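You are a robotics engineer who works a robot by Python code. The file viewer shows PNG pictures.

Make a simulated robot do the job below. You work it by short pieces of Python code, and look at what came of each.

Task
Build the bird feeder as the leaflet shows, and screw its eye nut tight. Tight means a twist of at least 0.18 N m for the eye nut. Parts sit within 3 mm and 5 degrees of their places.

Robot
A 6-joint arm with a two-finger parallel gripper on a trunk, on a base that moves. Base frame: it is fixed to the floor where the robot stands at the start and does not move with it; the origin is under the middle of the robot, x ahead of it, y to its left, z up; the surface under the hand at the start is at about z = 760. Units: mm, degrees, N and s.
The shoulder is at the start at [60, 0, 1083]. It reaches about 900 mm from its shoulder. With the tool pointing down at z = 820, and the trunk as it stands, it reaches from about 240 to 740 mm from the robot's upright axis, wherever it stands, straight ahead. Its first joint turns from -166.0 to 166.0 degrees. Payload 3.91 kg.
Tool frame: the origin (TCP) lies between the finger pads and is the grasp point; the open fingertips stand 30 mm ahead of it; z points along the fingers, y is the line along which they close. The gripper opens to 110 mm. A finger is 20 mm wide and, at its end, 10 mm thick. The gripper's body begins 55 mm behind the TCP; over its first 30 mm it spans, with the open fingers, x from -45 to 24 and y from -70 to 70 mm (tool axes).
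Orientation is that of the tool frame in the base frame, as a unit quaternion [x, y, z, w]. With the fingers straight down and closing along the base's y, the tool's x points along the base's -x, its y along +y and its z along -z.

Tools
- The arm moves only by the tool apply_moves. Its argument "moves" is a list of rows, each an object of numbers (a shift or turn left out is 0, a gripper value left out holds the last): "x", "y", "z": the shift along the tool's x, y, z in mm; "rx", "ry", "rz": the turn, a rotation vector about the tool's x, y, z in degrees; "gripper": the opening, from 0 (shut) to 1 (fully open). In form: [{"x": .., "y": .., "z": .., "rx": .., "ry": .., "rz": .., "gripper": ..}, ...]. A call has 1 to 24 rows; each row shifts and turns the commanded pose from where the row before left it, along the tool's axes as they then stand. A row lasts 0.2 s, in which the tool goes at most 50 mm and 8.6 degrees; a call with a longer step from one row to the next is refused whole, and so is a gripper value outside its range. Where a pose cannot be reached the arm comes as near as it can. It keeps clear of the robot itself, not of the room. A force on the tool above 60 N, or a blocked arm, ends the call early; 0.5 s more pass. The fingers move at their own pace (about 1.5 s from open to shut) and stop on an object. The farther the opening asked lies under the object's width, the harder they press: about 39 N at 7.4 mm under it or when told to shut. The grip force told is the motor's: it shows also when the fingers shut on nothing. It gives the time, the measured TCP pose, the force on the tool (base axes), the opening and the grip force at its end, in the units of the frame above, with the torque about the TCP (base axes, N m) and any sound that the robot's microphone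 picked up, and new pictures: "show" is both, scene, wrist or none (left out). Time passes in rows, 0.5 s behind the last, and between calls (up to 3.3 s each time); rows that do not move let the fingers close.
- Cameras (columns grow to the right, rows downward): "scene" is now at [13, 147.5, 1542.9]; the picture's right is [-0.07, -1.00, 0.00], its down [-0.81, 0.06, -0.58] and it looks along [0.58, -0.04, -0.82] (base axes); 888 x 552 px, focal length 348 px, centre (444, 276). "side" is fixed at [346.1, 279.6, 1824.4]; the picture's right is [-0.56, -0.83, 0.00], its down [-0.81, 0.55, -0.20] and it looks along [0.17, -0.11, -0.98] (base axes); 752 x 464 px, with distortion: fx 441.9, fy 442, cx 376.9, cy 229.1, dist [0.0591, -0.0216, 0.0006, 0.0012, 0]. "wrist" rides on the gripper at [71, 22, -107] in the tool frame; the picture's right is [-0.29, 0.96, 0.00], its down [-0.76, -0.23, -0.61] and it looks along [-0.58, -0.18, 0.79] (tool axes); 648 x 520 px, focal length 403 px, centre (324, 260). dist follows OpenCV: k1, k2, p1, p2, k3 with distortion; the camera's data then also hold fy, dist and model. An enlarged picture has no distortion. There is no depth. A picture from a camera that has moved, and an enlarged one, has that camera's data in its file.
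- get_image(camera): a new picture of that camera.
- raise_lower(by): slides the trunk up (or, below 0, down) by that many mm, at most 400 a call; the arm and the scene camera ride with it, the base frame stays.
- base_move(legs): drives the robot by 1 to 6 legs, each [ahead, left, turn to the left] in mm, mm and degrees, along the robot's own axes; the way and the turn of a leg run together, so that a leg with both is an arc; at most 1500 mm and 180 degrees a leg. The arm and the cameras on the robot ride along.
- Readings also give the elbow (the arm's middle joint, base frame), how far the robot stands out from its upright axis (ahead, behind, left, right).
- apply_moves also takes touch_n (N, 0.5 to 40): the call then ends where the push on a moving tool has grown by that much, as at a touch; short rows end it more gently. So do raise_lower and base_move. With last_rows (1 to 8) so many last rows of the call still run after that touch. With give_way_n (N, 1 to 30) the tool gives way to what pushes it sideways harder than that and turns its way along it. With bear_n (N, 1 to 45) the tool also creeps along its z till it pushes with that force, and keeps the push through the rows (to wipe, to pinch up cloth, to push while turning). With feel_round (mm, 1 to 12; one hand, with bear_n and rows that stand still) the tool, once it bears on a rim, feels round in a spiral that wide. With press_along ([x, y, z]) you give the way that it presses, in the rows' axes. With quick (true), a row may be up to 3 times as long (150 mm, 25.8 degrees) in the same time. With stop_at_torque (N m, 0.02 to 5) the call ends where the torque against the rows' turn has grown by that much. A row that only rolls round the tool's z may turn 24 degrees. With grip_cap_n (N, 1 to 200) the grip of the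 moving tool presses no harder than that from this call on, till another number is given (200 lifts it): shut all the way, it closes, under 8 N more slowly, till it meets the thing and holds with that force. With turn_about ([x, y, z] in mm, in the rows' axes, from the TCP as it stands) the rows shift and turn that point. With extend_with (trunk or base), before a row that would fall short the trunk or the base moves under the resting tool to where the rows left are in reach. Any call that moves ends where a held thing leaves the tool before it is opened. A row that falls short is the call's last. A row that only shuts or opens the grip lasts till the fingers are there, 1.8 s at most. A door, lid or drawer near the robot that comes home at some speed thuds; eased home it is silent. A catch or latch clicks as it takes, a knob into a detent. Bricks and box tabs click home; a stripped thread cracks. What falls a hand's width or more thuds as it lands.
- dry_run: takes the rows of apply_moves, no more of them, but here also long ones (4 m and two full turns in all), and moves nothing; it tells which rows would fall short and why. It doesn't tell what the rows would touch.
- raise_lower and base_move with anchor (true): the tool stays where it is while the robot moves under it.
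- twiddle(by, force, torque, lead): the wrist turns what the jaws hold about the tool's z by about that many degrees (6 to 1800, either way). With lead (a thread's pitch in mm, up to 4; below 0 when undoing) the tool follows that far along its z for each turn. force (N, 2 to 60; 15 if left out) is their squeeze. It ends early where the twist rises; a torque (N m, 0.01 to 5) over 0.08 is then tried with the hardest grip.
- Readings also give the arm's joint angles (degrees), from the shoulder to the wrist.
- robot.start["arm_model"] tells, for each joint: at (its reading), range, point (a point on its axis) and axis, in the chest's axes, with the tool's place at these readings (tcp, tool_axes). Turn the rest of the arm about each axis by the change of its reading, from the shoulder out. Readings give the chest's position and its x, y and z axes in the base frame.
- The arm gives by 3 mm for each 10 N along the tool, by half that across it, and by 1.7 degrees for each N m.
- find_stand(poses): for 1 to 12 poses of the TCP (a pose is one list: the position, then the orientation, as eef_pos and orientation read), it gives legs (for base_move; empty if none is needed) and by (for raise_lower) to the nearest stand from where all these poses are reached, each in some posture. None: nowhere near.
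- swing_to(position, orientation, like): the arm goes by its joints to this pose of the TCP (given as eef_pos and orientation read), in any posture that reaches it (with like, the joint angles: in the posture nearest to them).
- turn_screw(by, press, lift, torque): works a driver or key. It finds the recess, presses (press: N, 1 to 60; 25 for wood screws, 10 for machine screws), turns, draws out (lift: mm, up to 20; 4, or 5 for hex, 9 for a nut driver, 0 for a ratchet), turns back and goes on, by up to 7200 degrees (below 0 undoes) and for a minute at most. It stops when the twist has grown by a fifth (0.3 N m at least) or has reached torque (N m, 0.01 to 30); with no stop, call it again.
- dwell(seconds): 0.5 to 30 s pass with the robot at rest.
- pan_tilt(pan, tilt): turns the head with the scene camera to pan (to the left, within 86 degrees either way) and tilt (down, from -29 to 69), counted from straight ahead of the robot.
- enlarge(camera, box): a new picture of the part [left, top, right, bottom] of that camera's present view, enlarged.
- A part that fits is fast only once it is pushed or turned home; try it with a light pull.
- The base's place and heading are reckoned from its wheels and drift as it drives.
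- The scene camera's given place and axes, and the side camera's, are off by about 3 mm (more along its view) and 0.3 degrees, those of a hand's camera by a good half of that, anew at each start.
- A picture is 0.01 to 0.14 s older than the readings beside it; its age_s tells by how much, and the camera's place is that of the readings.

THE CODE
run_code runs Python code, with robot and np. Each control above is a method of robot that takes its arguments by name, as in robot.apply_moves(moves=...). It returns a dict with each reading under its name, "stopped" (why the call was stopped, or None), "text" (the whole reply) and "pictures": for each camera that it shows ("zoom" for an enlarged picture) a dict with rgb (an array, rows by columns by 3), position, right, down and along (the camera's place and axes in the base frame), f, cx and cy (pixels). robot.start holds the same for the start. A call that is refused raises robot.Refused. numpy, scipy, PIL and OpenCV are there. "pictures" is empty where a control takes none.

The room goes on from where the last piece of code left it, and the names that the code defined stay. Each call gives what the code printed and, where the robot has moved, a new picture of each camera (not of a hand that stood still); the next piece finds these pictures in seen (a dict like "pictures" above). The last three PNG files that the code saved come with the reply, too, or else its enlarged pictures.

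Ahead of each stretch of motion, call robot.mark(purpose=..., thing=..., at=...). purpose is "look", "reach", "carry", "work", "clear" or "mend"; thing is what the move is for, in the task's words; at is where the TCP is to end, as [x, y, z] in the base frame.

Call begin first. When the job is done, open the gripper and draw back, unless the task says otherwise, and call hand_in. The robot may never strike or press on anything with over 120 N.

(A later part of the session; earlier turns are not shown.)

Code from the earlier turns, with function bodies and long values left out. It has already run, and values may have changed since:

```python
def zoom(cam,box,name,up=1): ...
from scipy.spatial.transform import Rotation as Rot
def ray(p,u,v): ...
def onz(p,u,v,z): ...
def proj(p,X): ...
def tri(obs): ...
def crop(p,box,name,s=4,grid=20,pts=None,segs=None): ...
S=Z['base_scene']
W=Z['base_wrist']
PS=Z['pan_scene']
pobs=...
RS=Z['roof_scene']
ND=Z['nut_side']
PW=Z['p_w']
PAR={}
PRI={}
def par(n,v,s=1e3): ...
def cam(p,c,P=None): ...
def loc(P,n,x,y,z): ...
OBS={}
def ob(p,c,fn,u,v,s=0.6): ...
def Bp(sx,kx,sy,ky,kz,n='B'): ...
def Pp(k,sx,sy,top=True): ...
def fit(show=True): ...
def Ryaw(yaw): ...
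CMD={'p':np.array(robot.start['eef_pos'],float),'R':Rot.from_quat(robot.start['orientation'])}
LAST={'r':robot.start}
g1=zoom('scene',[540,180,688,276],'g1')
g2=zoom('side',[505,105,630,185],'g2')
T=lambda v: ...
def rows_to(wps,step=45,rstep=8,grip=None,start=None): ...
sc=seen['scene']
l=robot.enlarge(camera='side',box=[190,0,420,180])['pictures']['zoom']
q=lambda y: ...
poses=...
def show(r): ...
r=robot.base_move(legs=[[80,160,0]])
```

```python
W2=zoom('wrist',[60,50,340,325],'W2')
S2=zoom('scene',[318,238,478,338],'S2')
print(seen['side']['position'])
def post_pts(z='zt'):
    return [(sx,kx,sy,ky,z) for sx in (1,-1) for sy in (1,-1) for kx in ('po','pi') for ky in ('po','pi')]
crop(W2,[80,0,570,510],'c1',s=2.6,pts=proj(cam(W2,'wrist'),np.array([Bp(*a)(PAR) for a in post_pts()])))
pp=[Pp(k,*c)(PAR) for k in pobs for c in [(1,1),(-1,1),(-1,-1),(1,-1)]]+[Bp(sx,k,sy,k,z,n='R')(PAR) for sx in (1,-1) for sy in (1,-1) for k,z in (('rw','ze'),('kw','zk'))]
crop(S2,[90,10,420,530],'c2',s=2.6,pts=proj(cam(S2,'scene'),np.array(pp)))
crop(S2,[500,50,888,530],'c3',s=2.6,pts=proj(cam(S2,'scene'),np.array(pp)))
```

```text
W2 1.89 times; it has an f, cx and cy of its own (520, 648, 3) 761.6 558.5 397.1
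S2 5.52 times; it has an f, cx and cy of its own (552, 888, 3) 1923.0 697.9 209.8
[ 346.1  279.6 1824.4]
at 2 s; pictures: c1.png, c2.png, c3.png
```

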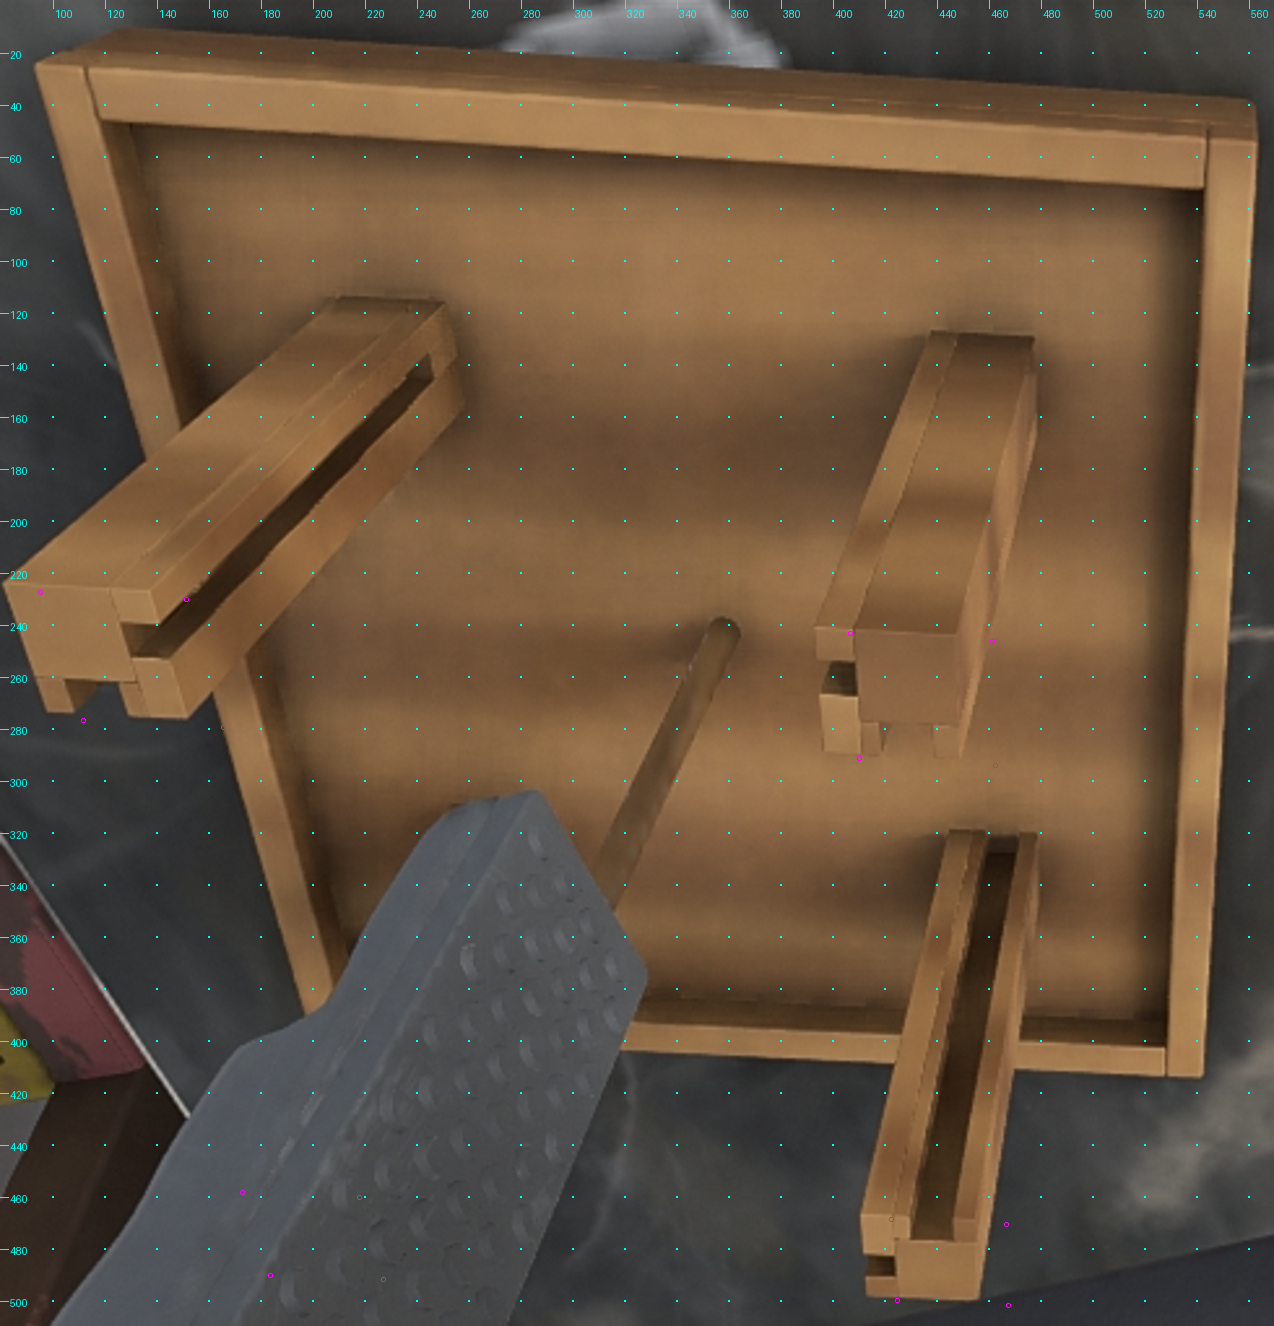

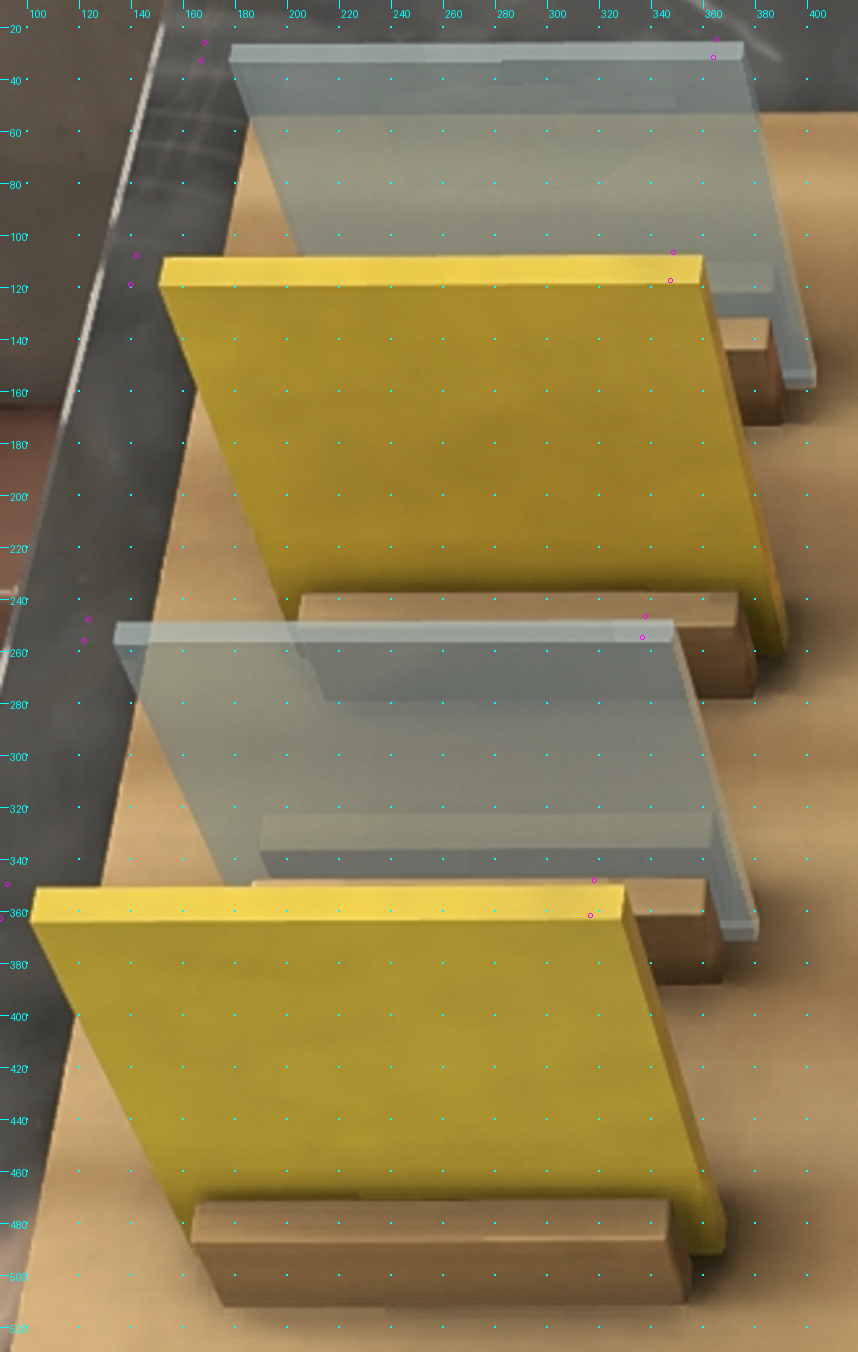

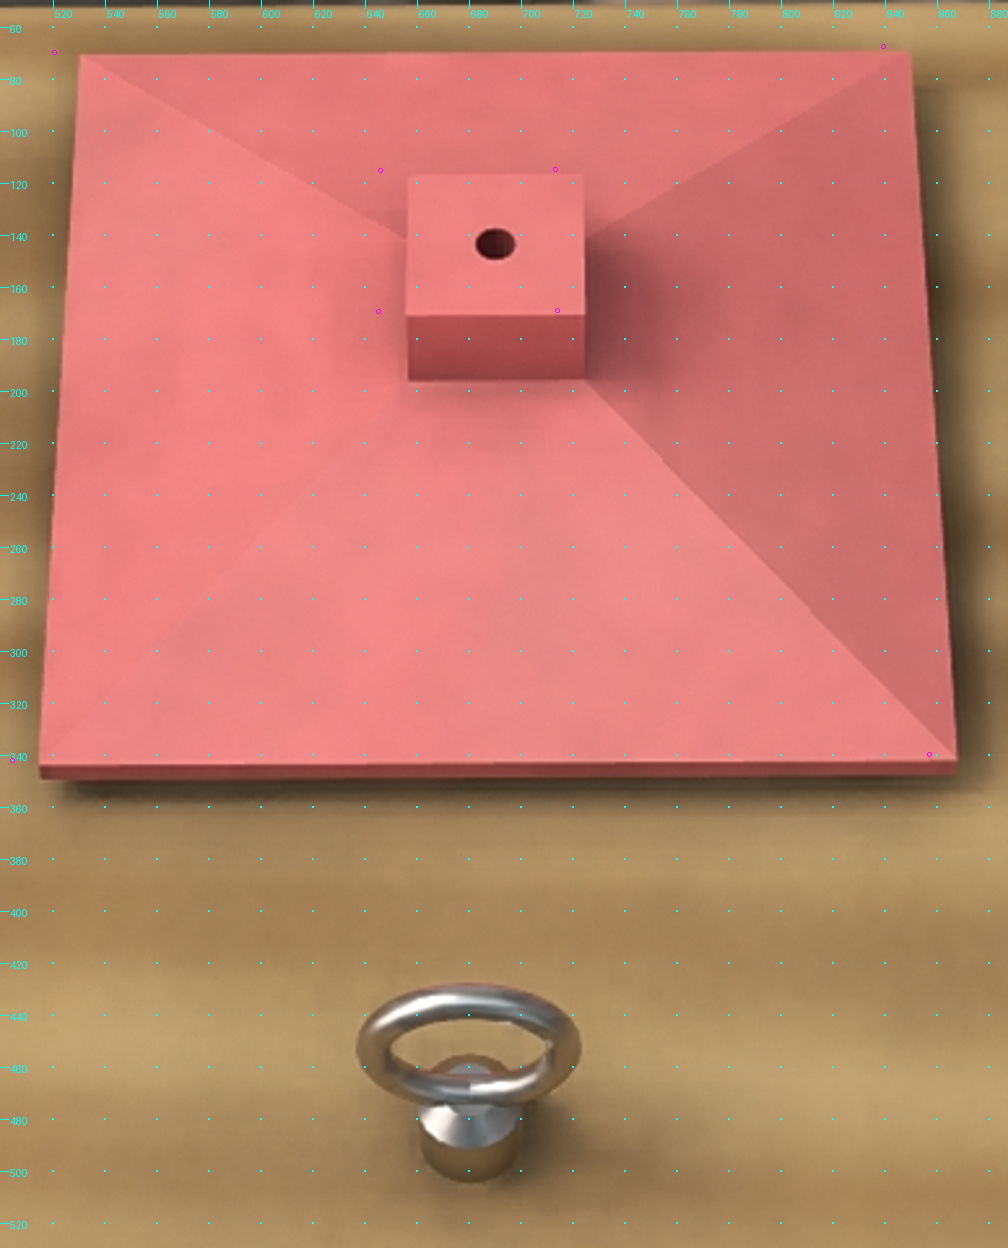

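```python
for p,c,L in OBS.values(): p['old']=True
par('ox',0,10);par('oy',0,10);par('oa',0,1)
cam0=cam
def cam(p,c,P=None):
    P=P or PAR
    q=cam0(p,c,P)
    if c=='side' or p.get('old'):
        a=np.radians(P['oa']);R=np.array([[np.cos(a),-np.sin(a),0],[np.sin(a),np.cos(a),0],[0,0,1]])
        q['position']=R@q['position']+[P['ox'],P['oy'],0]
        for k in ('right','down','along'): q[k]=R@q[k]
    n=p.get('jit')
    if n:
        q['position']=q['position']+[P[f'{n}_j{i}'] for i in range(3)]
        R=Rot.from_rotvec(np.radians([P[f'{n}_j{i}'] for i in range(3,6)])).as_matrix()
        for k in ('right','down','along'): q[k]=R@q[k]
    return q
def jit(n,*ps,st=.25,sr=.04):
    if f'{n}_j0' not in PAR:
        for i in range(6): par(f'{n}_j{i}',0,st if i<3 else sr)
    for p in ps: p['jit']=n
jit('w0',W,PW);jit('w2',W2);jit('s0',S,PS,RS);jit('s2',S2)
for a,u,v in [((-1,'tr',-1,'tr','zr'),92.7,24),((-1,'tr',1,'tr','zr'),563,54),((1,'tr',1,'tr','zr'),542.3,413.5),
 ((-1,'po',-1,'po','zt'),80.7,223.7),((-1,'po',-1,'pi','zt'),137.3,226.5),((-1,'pi',-1,'pi','zt'),151.5,276),((-1,'pi',-1,'po','zt'),97.7,273.3),((-1,'n1',-1,'pi','zt'),141,239),((-1,'n2',-1,'pi','zt'),145,252.7),
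 ((-1,'po',1,'pi','zt'),393,240.5),((-1,'po',1,'po','zt'),447.7,243.5),((-1,'pi',1,'pi','zt'),396.3,288.5),((-1,'pi',1,'po','zt'),449.3,291),((-1,'pi',1,'w2','zt'),418.5,290),((-1,'pi',1,'w1','zt'),439,290.7),((-1,'n1',1,'pi','zt'),394,253.2),((-1,'n2',1,'pi','zt'),394.7,266.3),
 ((1,'pi',1,'pi','zt'),410.7,466.3),((1,'po',1,'pi','zt'),412.7,497.7),((1,'po',1,'po','zt'),456.3,499.5),((1,'pi',1,'po','zt'),455.3,468),
 ((-1,'po',1,'pi','zf'),437.7,126.7),((-1,'po',1,'po','zf'),477.3,129),((1,'pi',1,'pi','zf'),444.7,318.5),((1,'pi',1,'po','zf'),478.3,320),((-1,'po',-1,'pi','zf'),250.5,115.7)]: ob(W2,'wrist',Bp(*a),u,v)
s2o={'C2':[(179,26.3),(177.7,33.5),(375,32.3),(375.7,25.3),(403.5,158.7)],'Y2':[(153,108.3),(150.5,119.7),(358.7,118.5),(360,107.3)],'C1':[(134.7,248.7),(133.3,257),(348,256),(348.7,247.7),(381,371)],'Y1':[(103.7,350.7),(101,364.3),(328.5,363),(330,349.5),(367.5,492)]}
for k,a in s2o.items():
    for c,u in zip([(1,1),(-1,1),(-1,-1),(1,-1),(-1,-1,False)],a): ob(S2,'scene',Pp(k,*c),*u)
for a,u in [((1,'rw',1,'rw','ze'),(530.3,70.7)),((1,'rw',-1,'rw','ze'),(849.7,69.3)),((-1,'rw',-1,'rw','ze'),(867.7,341.7)),((-1,'rw',1,'rw','ze'),(514.7,343.5)),((1,'kw',1,'kw','zk'),(656.3,116.7)),((1,'kw',-1,'kw','zk'),(723.7,116.3)),((-1,'kw',-1,'kw','zk'),(724.5,170.5)),((-1,'kw',1,'kw','zk'),(655.5,170.7)),((0,0,0,0,'zk'),(690,143.3))]: ob(S2,'scene',Bp(*a,n='R'),*u)
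fit(False)
def pr(*pre): print('; '.join(f'{n} {v:.2f}' for n,v in PAR.items() if ('_j' not in n) and (not pre or n.startswith(pre))))
pr()
X,e=tri([(cam(S2,'scene'),680,451.2),(cam(RS,'scene'),332.7,426.8),(cam(ND,'side'),368.7,233)])
print('ring centre',X,e)
```

```text
scene 11 rms px 0.51 max 1.15 5
side 19 rms px 0.31 max 1.1 18
wrist 12 rms px 0.35 max 0.81 1
wrist 11 rms px 0.3 max 0.73 0
scene 20 rms px 0.27 max 0.7 9
side 10 rms px 0.23 max 0.71 9
side 10 rms px 0.25 max 0.43 1
scene 11 rms px 0.14 max 0.24 9
side 11 rms px 0.21 max 0.45 0
wrist 26 rms px 0.26 max 0.66 25
scene 28 rms px 0.18 max 0.51 4
scene_t0 0.41; scene_r0 0.14; scene_t1 0.96; scene_r1 0.09; scene_t2 1.73; scene_r2 0.15; side_t0 -0.43; side_r0 0.10; side_t1 -0.78; side_r1 0.11; side_t2 -1.10; side_r2 -0.08; wrist_t0 0.09; wrist_r0 -0.00; wrist_t1 -0.02; wrist_r1 0.01; wrist_t2 -0.59; wrist_r2 -0.05; Bx 556.95; By -158.13; Ba -20.08; po 59.10; pi 41.18; pg 46.10; zt 891.79; zf 777.00; zr 785.88; tr 95.10; zrod 951.48; w1 55.60; w2 48.65; n1 54.58; n2 49.71; pw 45.45; Yt 3.10; Ct 2.09; Yz 878.07; Cz 866.02; z0 765.40; C2x 686.41; C2y 453.41; C2a -3.96; C2l 3.00; Y2x 627.62; Y2y 457.63; Y2a -3.97; Y2l 0.02; C1x 562.32; C1y 462.12; C1a -4.04; C1l 3.30; Y1x 503.61; Y1y 466.37; Y1a -4.00; Y1l 0.16; Rx 640.30; Ry 265.63; Ra -3.98; rw 82.18; kw 16.06; ze 775.86; zk 821.06; zkb 801.27; ox -1.93; oy -3.16; oa -0.12
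ring centre [490.44 281.13 797.31] [0.09, 0.14, 0.09]
at 2 s; pictures: none, as the robot has not moved
```

```python
from scipy.spatial.transform import Slerp
def sync(r=None):
    r=r or LAST['r'];CMD['p']=np.array(r['eef_pos'],float);CMD['R']=Rot.from_quat(r['orientation'])
def smooth(pts,R1,rad=40,step=46,rstep=8,turn=(0,1),ease=True):
    P=[CMD['p']]+[np.array(p,float) for p in pts]
    dense=[P[0]]
    for i in range(1,len(P)-1):
        a,b,c=P[i-1],P[i],P[i+1];la,lc=np.linalg.norm(a-b),np.linalg.norm(c-b)
        rr=rad[i-1] if np.ndim(rad) else rad
        A=b+(a-b)/la*min(rr,la*(.5 if i>1 else .95));C=b+(c-b)/lc*min(rr,lc*(.5 if i<len(P)-2 else .95))
        for t in np.linspace(0,1,20): dense.append((1-t)**2*A+2*t*(1-t)*b+t*t*C)
    dense.append(P[-1]);dense=np.array(dense)
    s=np.r_[0,np.cumsum(np.linalg.norm(np.diff(dense,axis=0),axis=1))];L=s[-1]
    sl=Slerp([0,1],Rot.concatenate([CMD['R'],R1]));ang=np.degrees((CMD['R'].inv()*R1).magnitude())
    for n in range(1,60):
        w=np.ones(n)
        if ease and n>=4: w[0]=.55;w[-1]=.35;w[-2]=.7
        f=np.cumsum(w)/w.sum();g=np.clip((f-turn[0])/(turn[1]-turn[0]),0,1)
        if np.diff(np.r_[0,f]).max()*L<=step and np.diff(np.r_[0,g]).max()*ang<=rstep: break
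    return [(np.array([np.interp(a*L,s,dense[:,k]) for k in range(3)]),sl(b)) for a,b in zip(f,g)]
def go(wps,grip=None,still=0,step=49,**kw):
    rows,p,R=rows_to(wps,step=step,rstep=8.5)
    if grip is not None: rows[0]['gripper']=grip
    rows+=[dict(x=0.) for _ in range(still)]
    r=robot.apply_moves(moves=rows,**kw)
    CMD['p'],CMD['R']=p,R
    show(r);print('    rows',len(rows),'cmd',p,'err',np.array(r['eef_pos'])-p)
    return r
sync()
tgt=np.array([PAR['Y1x'],PAR['Y1y'],PAR['Yz']+30+14])
robot.mark(purpose='reach',thing='first yellow wall',at=[float(tgt[0]),float(tgt[1]),890])
r=go(smooth([tgt+[0,-15,45],tgt],Ryaw(-94),turn=(0,.95)),grip=30/110)
```

```text
t 5.5 pos [501.9, 466.7, 921.6] yaw,ty,tx [-93.97   0.17  -0.16] F [-1.1, 0.0, -0.1] T [-0.01, 0.01, 0.01] gap 29.7 gf 0.1 stop None
    joint angles: [-40.3, 44.7, 0.0, 84.2, 0.1, 51.2, 134.4] | joints allow a turn about the tool's z of: [30.0, -300.0]
    rows 14 cmd [503.61 466.37 922.07] err [-1.71  0.33 -0.47]
at 6 s; pictures: scene, wrist, side
```

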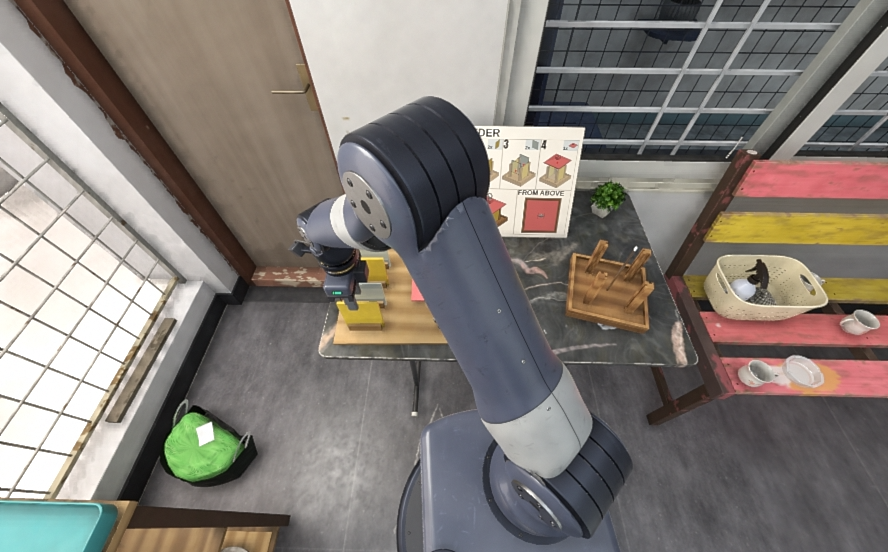

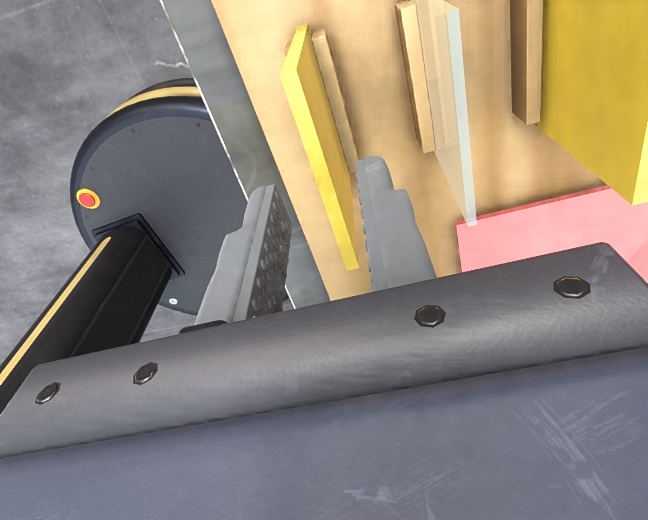

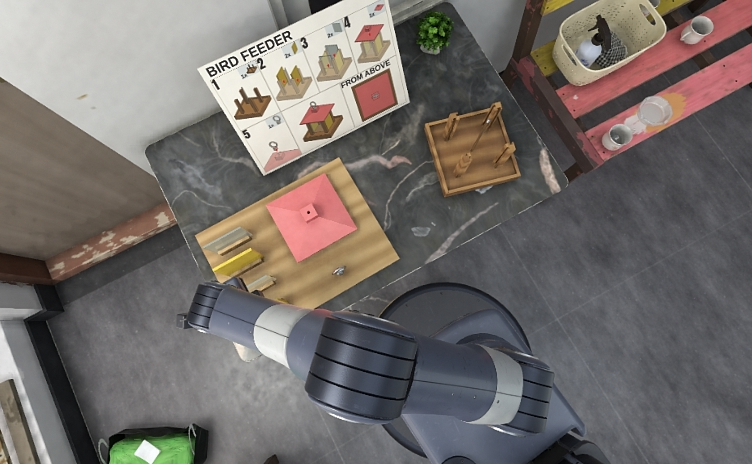

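```python
W3=zoom('wrist',[250,0,510,280],'W3')
S3=zoom('scene',[535,232,690,336],'S3')
pp=[Pp(k,*c)(PAR) for k in pobs for c in [(1,1),(-1,1),(-1,-1),(1,-1),(1,1,False),(-1,1,False)]]+[Bp(sx,k,sy,k,z,n='R')(PAR) for sx in (1,-1) for sy in (1,-1) for k,z in (('rw','ze'),('kw','zk'))]
crop(W3,[60,0,560,520],'c1',s=2.6,pts=proj(cam(W3,'wrist'),np.array(pp)))
crop(S3,[180,30,690,540],'c2',s=2.6,pts=proj(cam(S3,'scene'),np.array([Bp(*a)(PAR) for a in post_pts()+[(0,0,0,0,'zrod')]])))
print(W3['position'],S3['position'],S2['position'],LAST['r']['text'])
w0=robot.start['pictures']['wrist']
R0=Rot.from_quat(robot.start['orientation'])
print(R0.inv().apply(w0['position']-np.array(robot.start['eef_pos'])),[list(R0.inv().apply(w0[k]).round(4)) for k in ('right','down','along')])
R0=Rot.from_quat(LAST['r']['orientation'])
print(R0.inv().apply(W3['position']-np.array(LAST['r']['eef_pos'])),[list(R0.inv().apply(W3[k]).round(4)) for k in ('right','down','along')])
print(robot.get_image(camera='wrist').keys())
```

```text
W3 1.86 times; it has an f, cx and cy of its own (520, 648, 3) 748.0 220.0 482.9
S3 5.31 times; it has an f, cx and cy of its own (552, 888, 3) 1849.1 -450.3 233.5
[ 529.1  536.7 1029.2] [  91.   305.9 1542.7] [  90.3  303.2 1543. ] time: 5.5
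eef_pos: [501.9, 466.7, 921.6]
orientation: [0.731, 0.682, -0.002, 0.0]
wrist_force: [-1.1, 0.0, -0.1]
wrist_torque: [-0.01, 0.01, 0.01]
finger_gap: 29.7
grasp_force: 0.1
joint angles: [-40.3, 44.7, 0.0, 84.2, 0.1, 51.2, 134.4]
elbow: [317.8, 310.2, 1359.1]
joints allow a turn about the tool's z of: [30.0, -300.0]
trunk travel left (down, up): [-523.0, 67.0]
robot x, y, heading: [77.5, 155.9, 0.3]
stands out: [483.0, 296.0, 408.0, 296.0]
chest position: [78.0, 157.6, 1082.6]
chest axes: [[1.0, 0.0014, -0.0007], [-0.0014, 1.0, -0.0012], [0.0007, 0.0012, 1.0]]
head pan, tilt: [-4.2, 54.7]
[  70.8   21.9 -106.7] [[np.float64(-0.2883), np.float64(0.9576), np.float64(0.0008)], [np.float64(-0.7605), np.float64(-0.2284), np.float64(-0.6078)], [np.float64(-0.5818), np.float64(-0.1758), np.float64(0.7941)]]
[  71.4    21.99 -107.87] [[np.float64(-0.2912), np.float64(0.9567), np.float64(0.0003)], [np.float64(-0.7608), np.float64(-0.2314), np.float64(-0.6062)], [np.float64(-0.5799), np.float64(-0.1767), np.float64(0.7954)]]
dict_keys(['stopped', 'text', 'taken', 'pictures'])
at 6 s; pictures: S3.png, c1.png, c2.png
```

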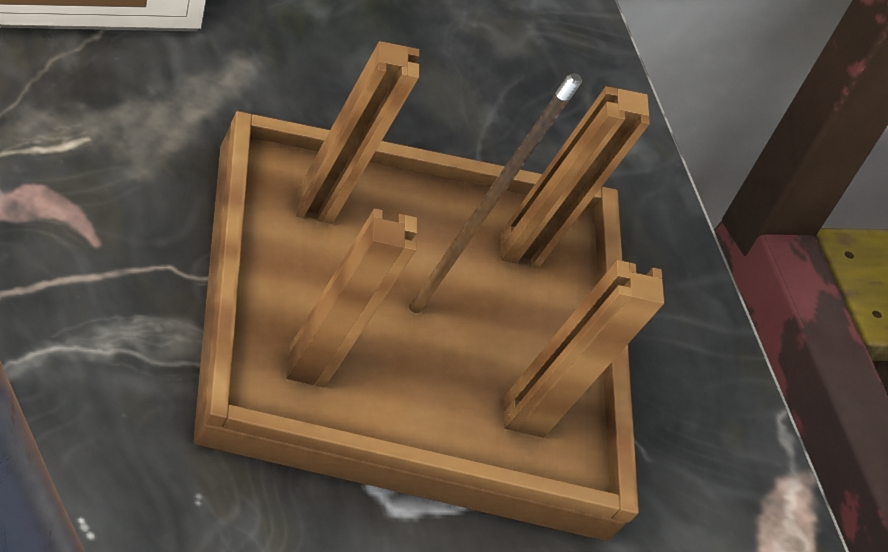

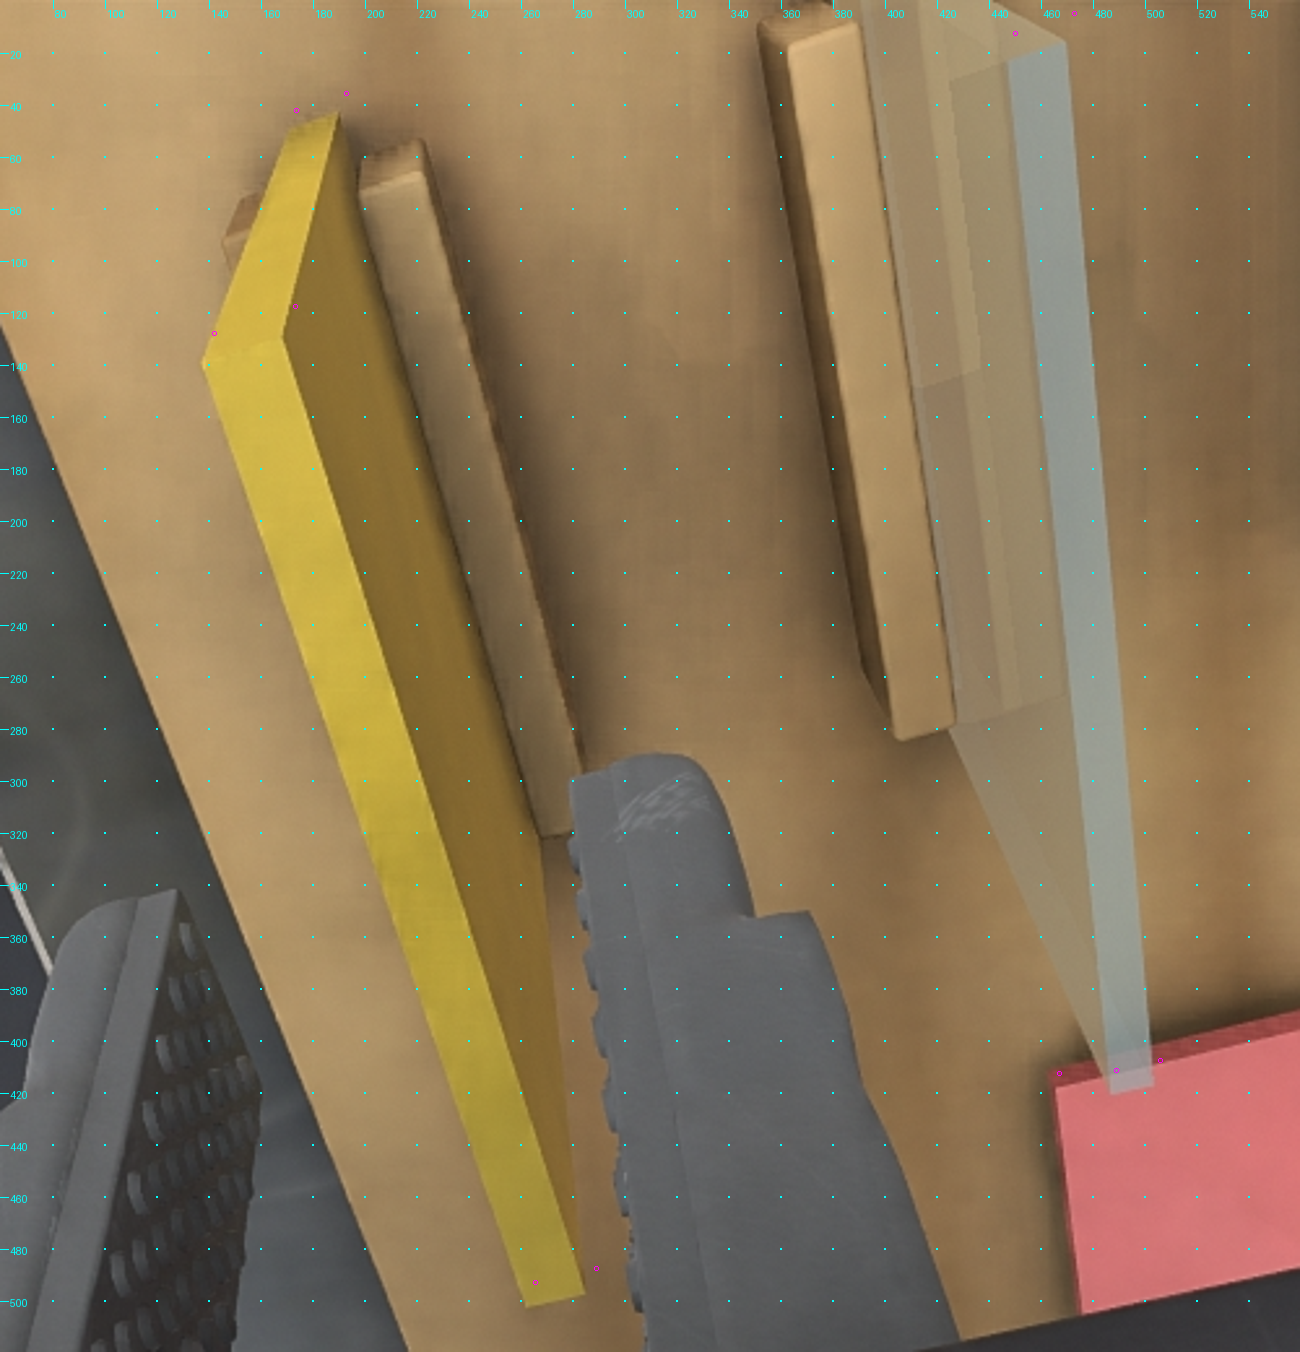

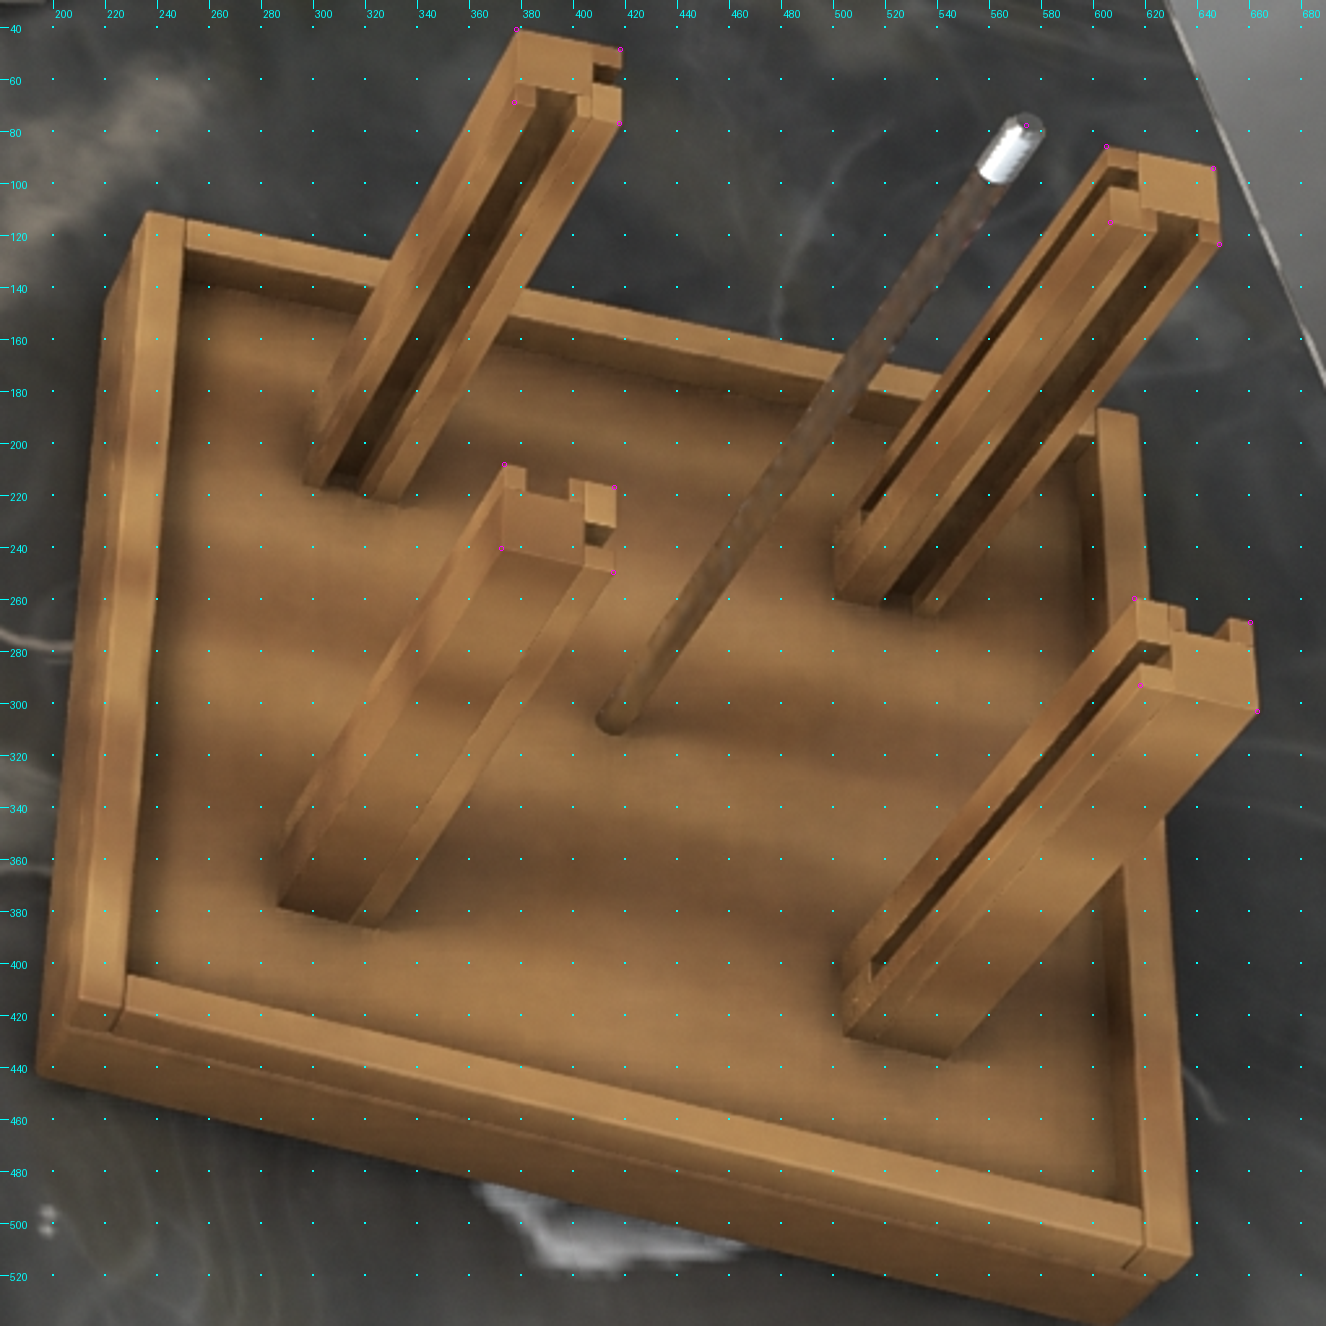

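```python
R0=Rot.from_quat(robot.start['orientation'])
CT=R0.inv().apply(w0['position']-np.array(robot.start['eef_pos']))
CR=R0.inv()*Rot.from_matrix(np.array([w0[k] for k in ('right','down','along')]).T)
def tcp_of(p):
    R=Rot.from_matrix(np.array([p[k] for k in ('right','down','along')]).T)*CR.inv()
    return np.array(p['position'])-R.apply(CT),R
def eul(R): return (R*Rot.from_quat([0,1,0,0]).inv()).as_euler('zyx',degrees=True)
for p in (W2,W3,seen['wrist']):
    a,b=tcp_of(p);print(a,eul(b))
jit('w3',W3);jit('s3',S3)
for k,c,u in [('Y1',(-1,1),(137,138.5)),('Y1',(1,1),(168.3,128.5)),('Y1',(-1,-1),(261.5,502.3)),('Y1',(1,-1),(284.7,497)),('Y1',(1,1,False),(190.3,42.3)),('Y1',(-1,1,False),(170.5,48.7)),
   ('C1',(-1,1),(447.3,23)),('C1',(1,1),(469.5,15.3)),('C1',(-1,-1),(486.7,420.3)),('C1',(1,-1),(503.3,416.5))]: ob(W3,'wrist',Pp(k,*c),*u)
ob(W3,'wrist',Bp(-1,'rw',1,'rw','ze',n='R'),465.5,417.7)
for a,u,v in [((1,'po',1,'po','zt'),378.7,41.3),((1,'po',1,'pi','zt'),418.7,48.7),((1,'pi',1,'pi','zt'),418.5,77.3),((1,'po',-1,'pi','zt'),605,86.3),((1,'po',-1,'po','zt'),647.3,94.3),((1,'pi',-1,'po','zt'),649,123.5),
  ((-1,'pi',1,'po','zt'),374,207.8),((-1,'pi',1,'pi','zt'),416.3,216.7),((-1,'po',1,'pi','zt'),416,249.7),((-1,'po',1,'po','zt'),372.7,240.5),((-1,'pi',-1,'pi','zt'),616,259.7),((-1,'pi',-1,'po','zt'),661,269),((-1,'po',-1,'po','zt'),663.7,303),((-1,'po',-1,'pi','zt'),618.3,293.3),((0,0,0,0,'zrod'),574.5,78.3),
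  ((1,'tr',1,'tr','zr'),236,110.5),((1,'tr',-1,'tr','zr'),617,189),((-1,'tr',-1,'tr','zr'),638.3,512.5),((-1,'tr',1,'tr','zr'),209.5,413),((-1,'po',1,'po','zf'),286.3,378),((-1,'po',-1,'pi','zf'),503.7,427.7),((-1,'po',-1,'po','zf'),544,437)]: ob(S3,'scene',Bp(*a),u,v)
fit(False);pr()
```

```text
[ 496.28  -37.05 1013.91] [-0.02  0.06  0.03]
[501.95 467.56 922.62] [-94.15   0.1   -0.06]
[501.95 467.56 922.62] [-94.15   0.1   -0.06]
scene 11 rms px 0.52 max 1.1 5
side 19 rms px 0.32 max 1.13 18
wrist 12 rms px 0.35 max 0.75 1
wrist 11 rms px 0.32 max 0.94 0
scene 20 rms px 0.3 max 0.76 9
side 10 rms px 0.25 max 0.83 9
side 10 rms px 0.27 max 0.43 9
scene 11 rms px 0.17 max 0.27 3
side 11 rms px 0.21 max 0.47 6
wrist 26 rms px 0.27 max 0.77 0
scene 28 rms px 0.18 max 0.44 4
wrist 11 rms px 0.19 max 0.41 3
scene 22 rms px 0.27 max 0.61 17
scene_t0 0.83; scene_r0 0.14; scene_t1 0.40; scene_r1 0.06; scene_t2 2.32; scene_r2 0.20; side_t0 0.09; side_r0 0.09; side_t1 -1.00; side_r1 0.11; side_t2 0.12; side_r2 -0.09; wrist_t0 0.72; wrist_r0 -0.01; wrist_t1 -0.06; wrist_r1 0.01; wrist_t2 -0.95; wrist_r2 -0.06; Bx 556.49; By -157.07; Ba -20.09; po 58.94; pi 41.06; pg 45.96; zt 892.88; zf 778.51; zr 787.57; tr 94.80; zrod 952.29; w1 55.43; w2 48.51; n1 54.42; n2 49.56; pw 45.28; Yt 3.08; Ct 2.06; Yz 880.77; Cz 868.70; z0 768.65; C2x 685.14; C2y 452.63; C2a -4.00; C2l 2.86; Y2x 626.54; Y2y 456.83; Y2a -4.01; Y2l -0.05; C1x 561.56; C1y 461.35; C1a -4.08; C1l 3.15; Y1x 503.00; Y1y 465.58; Y1a -4.09; Y1l 0.15; Rx 639.27; Ry 265.62; Ra -4.02; rw 81.89; kw 16.00; ze 778.53; zk 823.55; zkb 803.81; ox -1.78; oy -2.58; oa -0.13
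at 6 s; pictures: none, as the robot has not moved
```

```python
for n in PRI:
    if '_j' in n: PRI[n]=(0.,.5 if int(n[-1])<3 else .08)
_jit=jit
def jit(n,*ps): _jit(n,*ps,st=.5,sr=.08)
import io,contextlib
def qfit():
    with contextlib.redirect_stdout(io.StringIO()) as f: fit(False)
    print(f.getvalue().split('\n')[-5:])
qfit();pr('wrist','Y1','Yz','z','B','p')
def tcpj(p,P=None):
    P=P or PAR
    q=dict(p);n=p['jit']
    q['position']=np.array(q['position'])+[P[f'{n}_j{i}'] for i in range(3)]
    R=Rot.from_rotvec(np.radians([P[f'{n}_j{i}'] for i in range(3,6)])).as_matrix()
    for k in ('right','down','along'): q[k]=R@q[k]
    return tcp_of(q)
a,b=tcpj(W3);print(a,eul(b))
OFF=a-CMD['p'];print('off',OFF)
g=np.array([PAR['Y1x'],PAR['Y1y'],PAR['Yz']+11])
robot.mark(purpose='reach',thing='first yellow wall',at=[float(v) for v in g])
rows,p,R=rows_to([(g-OFF,Ryaw(-94.05),16/110)],step=16)
rows+=[dict(gripper=0.),dict(x=0.)]
r=robot.apply_moves(moves=rows);CMD['p'],CMD['R']=p,R;show(r);print(p)
W4=zoom('wrist',[220,0,420,320],'W4',up=2)
```

```text
['wrist 26 rms px 0.26 max 0.72 0', 'scene 28 rms px 0.18 max 0.49 4', 'wrist 11 rms px 0.18 max 0.39 3', 'scene 22 rms px 0.27 max 0.59 17', '']
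wrist_t0 0.60; wrist_r0 -0.02; wrist_t1 -0.16; wrist_r1 0.01; wrist_t2 -1.01; wrist_r2 -0.06; Bx 556.45; By -157.29; Ba -20.08; po 58.97; pi 41.08; pg 45.99; zt 892.91; zf 778.53; zr 787.58; zrod 952.32; pw 45.31; Yz 880.45; z0 768.20; Y1x 502.95; Y1y 465.70; Y1a -4.07; Y1l 0.15; ze 778.15; zk 823.21; zkb 803.46
[502.   467.59 922.21] [-94.12   0.1   -0.03]
off [-1.61  1.22  0.14]
t 7.0 pos [502.3, 467.4, 889.8] yaw,ty,tx [-93.97  -0.24  -0.09] F [0.2, 0.2, -0.2] T [0.01, 0.01, -0.02] gap 4.9 gf 38.6 stop None
    mean force: [-0.26, 0.04, 0.19] | joint angles: [-40.3, 48.4, 0.0, 84.5, -0.3, 47.0, 134.6] | joints allow a turn about the tool's z of: [30.0, -300.0]
[504.56 464.49 891.31]
W4 1.62 times; it has an f, cx and cy of its own (520, 648, 3) 654.5 330.5 422.5
at 7 s; pictures: scene, wrist, side, W4.png
```

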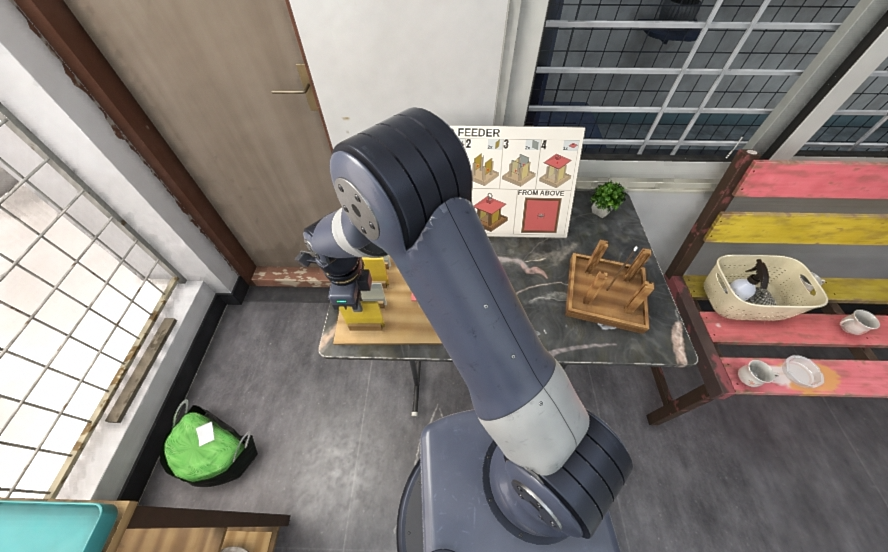

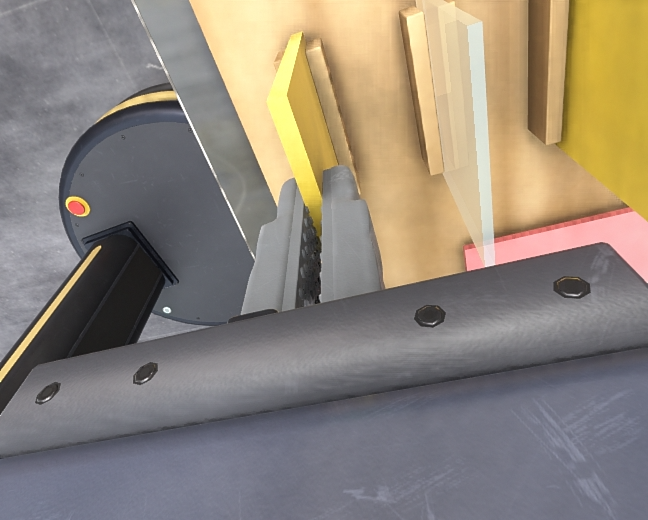

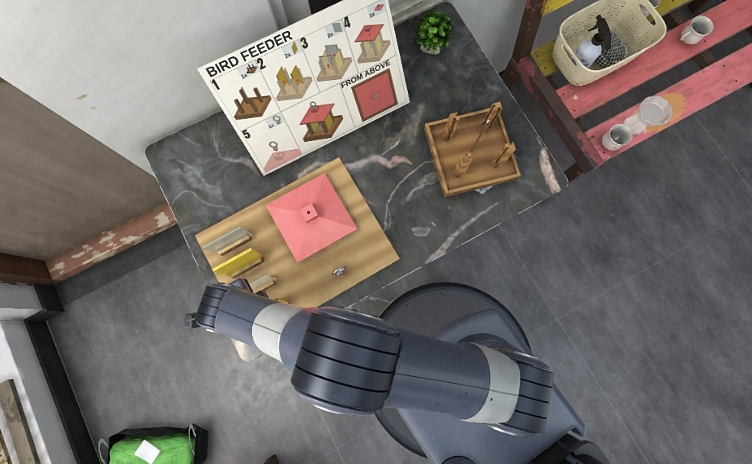

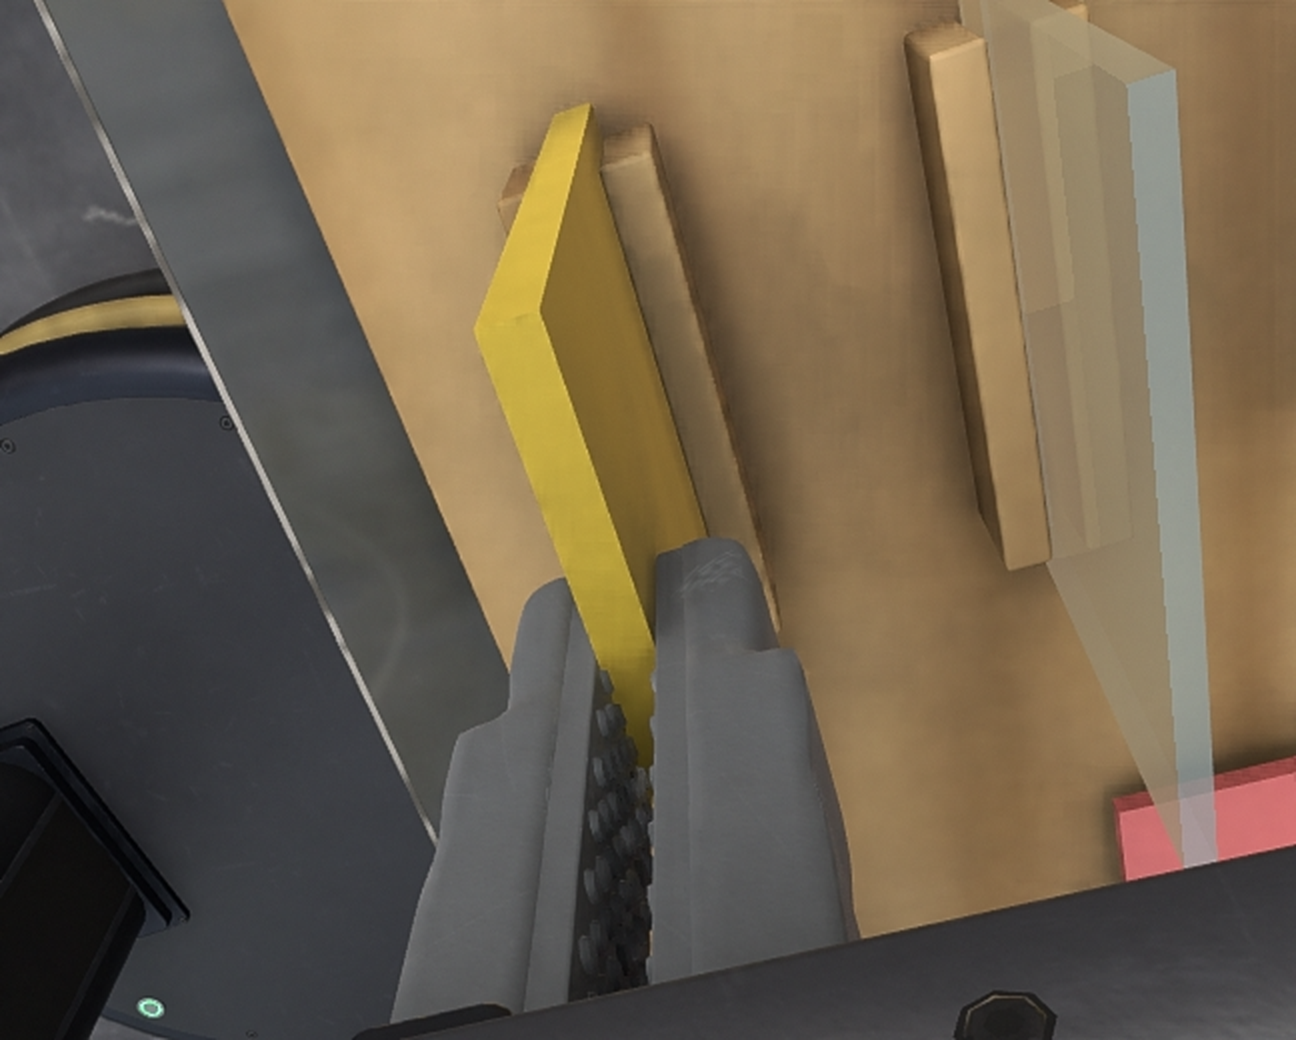

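```python
jit('w4',W4)
h=lambda u,v:((u+.5)/2-.5,(v+.5)/2-.5)
ob(W4,'wrist',Pp('C1',-1,1),*h(1127,85));ob(W4,'wrist',Pp('C1',1,1),*h(1175,69));ob(W4,'wrist',Bp(-1,'rw',1,'rw','ze',n='R'),*h(1119,812))
def held(n,z=11):
    par(n+'x',0,3);par(n+'y',0,.15);par(n+'z',z,3);par(n+'rx',0,.12);par(n+'ry',0,.3);par(n+'rz',0,.12)
def Ht(P,n,K,sx,sy,top):
    H=P[K+'z']-P['z0']
    v=np.array([sx*P['pw'],sy*P[K+'t'],0 if top else H])
    return Rot.from_rotvec(np.radians([P[n+'rx'],P[n+'ry'],P[n+'rz']])).apply(v)+[P[n+'x'],P[n+'y'],P[n+'z']]
def Hp(pic,n,K,sx,sy,top):
    def f(P):
        a,R=tcpj(pic,P);return a+R.apply(Ht(P,n,K,sx,sy,top))
    return f
held('H1')
for c,u in [((1,-1,1),(474,328)),((1,1,1),(541,308)),((1,-1,0),(554,114)),((1,1,0),(591,102))]: ob(W4,'wrist',Hp(W4,'H1','Y',*c),*h(*u))
qfit();pr('wrist','H1','Y1','Yz','z','B','p')
a,b=tcpj(W4);print(a,eul(b),tcp_of(W4)[0],eul(tcp_of(W4)[1]),'off',a-CMD['p'])
print([Hp(W4,'H1','Y',1,0,t)(PAR) for t in (1,0)],[Pp('Y1',0,1,t)(PAR) for t in (1,0)])
```

```text
['scene 28 rms px 0.18 max 0.49 4', 'wrist 11 rms px 0.18 max 0.41 3', 'scene 22 rms px 0.27 max 0.59 17', 'wrist 7 rms px 0.25 max 0.41 4', '']
wrist_t0 0.55; wrist_r0 -0.00; wrist_t1 -0.00; wrist_r1 0.03; wrist_t2 -1.03; wrist_r2 -0.05; Bx 556.62; By -157.31; Ba -20.07; po 59.00; pi 41.10; pg 46.01; zt 892.97; zf 778.54; zr 787.60; zrod 952.41; pw 45.33; Yz 880.58; z0 768.32; Y1x 502.88; Y1y 465.93; Y1a -4.06; Y1l 0.17; ze 778.35; zk 823.38; zkb 803.62; H1x -1.84; H1y 0.01; H1z 12.00; H1rx 0.12; H1ry 0.23; H1rz 0.01
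[503.35 467.48 891.02] [-94.06  -0.15  -0.23] [503.36 467.83 891.24] [-94.04  -0.16  -0.26] off [-1.22  3.   -0.29]
[array([506.47, 510.82, 879.04]), array([506.57, 510.85, 766.79])] [array([506.09, 511.15, 880.58]), array([506.25, 511.14, 768.32])]
at 7 s; pictures: none, as the robot has not moved
```

```python
par('H1z',10.45,.3);qfit();pr('H1')
def seat(n,K,bx,by,zb,yaw):
    P=PAR
    RH=Rot.from_rotvec(np.radians([P[n+'rx'],P[n+'ry'],P[n+'rz']]))
    R=Ryaw(P['Ba']+yaw)*RH.inv()
    return loc(P,'B',bx,by,zb)-R.apply(Ht(P,n,K,0,0,0)),R
gc=(PAR['w1']+PAR['w2']+PAR['n1']+PAR['n2'])/4;print(gc)
t,R1=seat('H1','Y',0,-gc,PAR['zt']+6,0);print(t,eul(R1))
OFF=np.array([-.8,1.,0])
robot.mark(purpose='carry',thing='first yellow wall',at=[float(t[0]),float(t[1]),901.])
p0=CMD['p']
wp=smooth([p0+[0,0,130],[t[0],t[1]+190,1100],t-OFF+[0,0,78],t-OFF],R1,rad=[80,80,28],turn=(.1,.8))
print(len(wp),[w[0].round(0).tolist() for w in wp])
r=go(wp,still=1)
```

```text
['scene 28 rms px 0.18 max 0.5 4', 'wrist 11 rms px 0.18 max 0.39 3', 'scene 22 rms px 0.27 max 0.6 17', 'wrist 7 rms px 0.25 max 0.43 6', '']
H1x -1.60; H1y 0.01; H1z 10.48; H1rx 0.15; H1ry 0.18; H1rz 0.02
52.04738961552808
[ 537.24 -205.82 1022.17] [-20.04  -0.22   0.08]
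20 [[505.0, 464.0, 916.0], [505.0, 463.0, 962.0], [506.0, 445.0, 1004.0], [508.0, 408.0, 1029.0], [511.0, 363.0, 1038.0], [515.0, 318.0, 1045.0], [518.0, 273.0, 1053.0], [521.0, 228.0, 1060.0], [524.0, 183.0, 1067.0], [527.0, 138.0, 1075.0], [530.0, 93.0, 1082.0], [533.0, 48.0, 1089.0], [535.0, 2.0, 1095.0], [537.0, -43.0, 1099.0], [538.0, -89.0, 1100.0], [538.0, -135.0, 1100.0], [538.0, -180.0, 1100.0], [538.0, -207.0, 1070.0], [538.0, -207.0, 1038.0], [538.0, -207.0, 1022.0]]
t 12.0 pos [536.3, -205.5, 1021.2] yaw,ty,tx [-20.28  -0.13   0.09] F [-0.1, -0.2, -0.1] T [0.0, 0.0, 0.02] gap 4.8 gf 38.9 stop None
    joint angles: [42.3, 43.7, 0.0, 65.5, 0.0, 70.7, -22.0] | joints allow a turn about the tool's z of: [190.0, -150.0]
    rows 21 cmd [ 538.04 -206.82 1022.17] err [-1.74  1.32 -0.97]
at 12 s; pictures: scene, wrist, side
```

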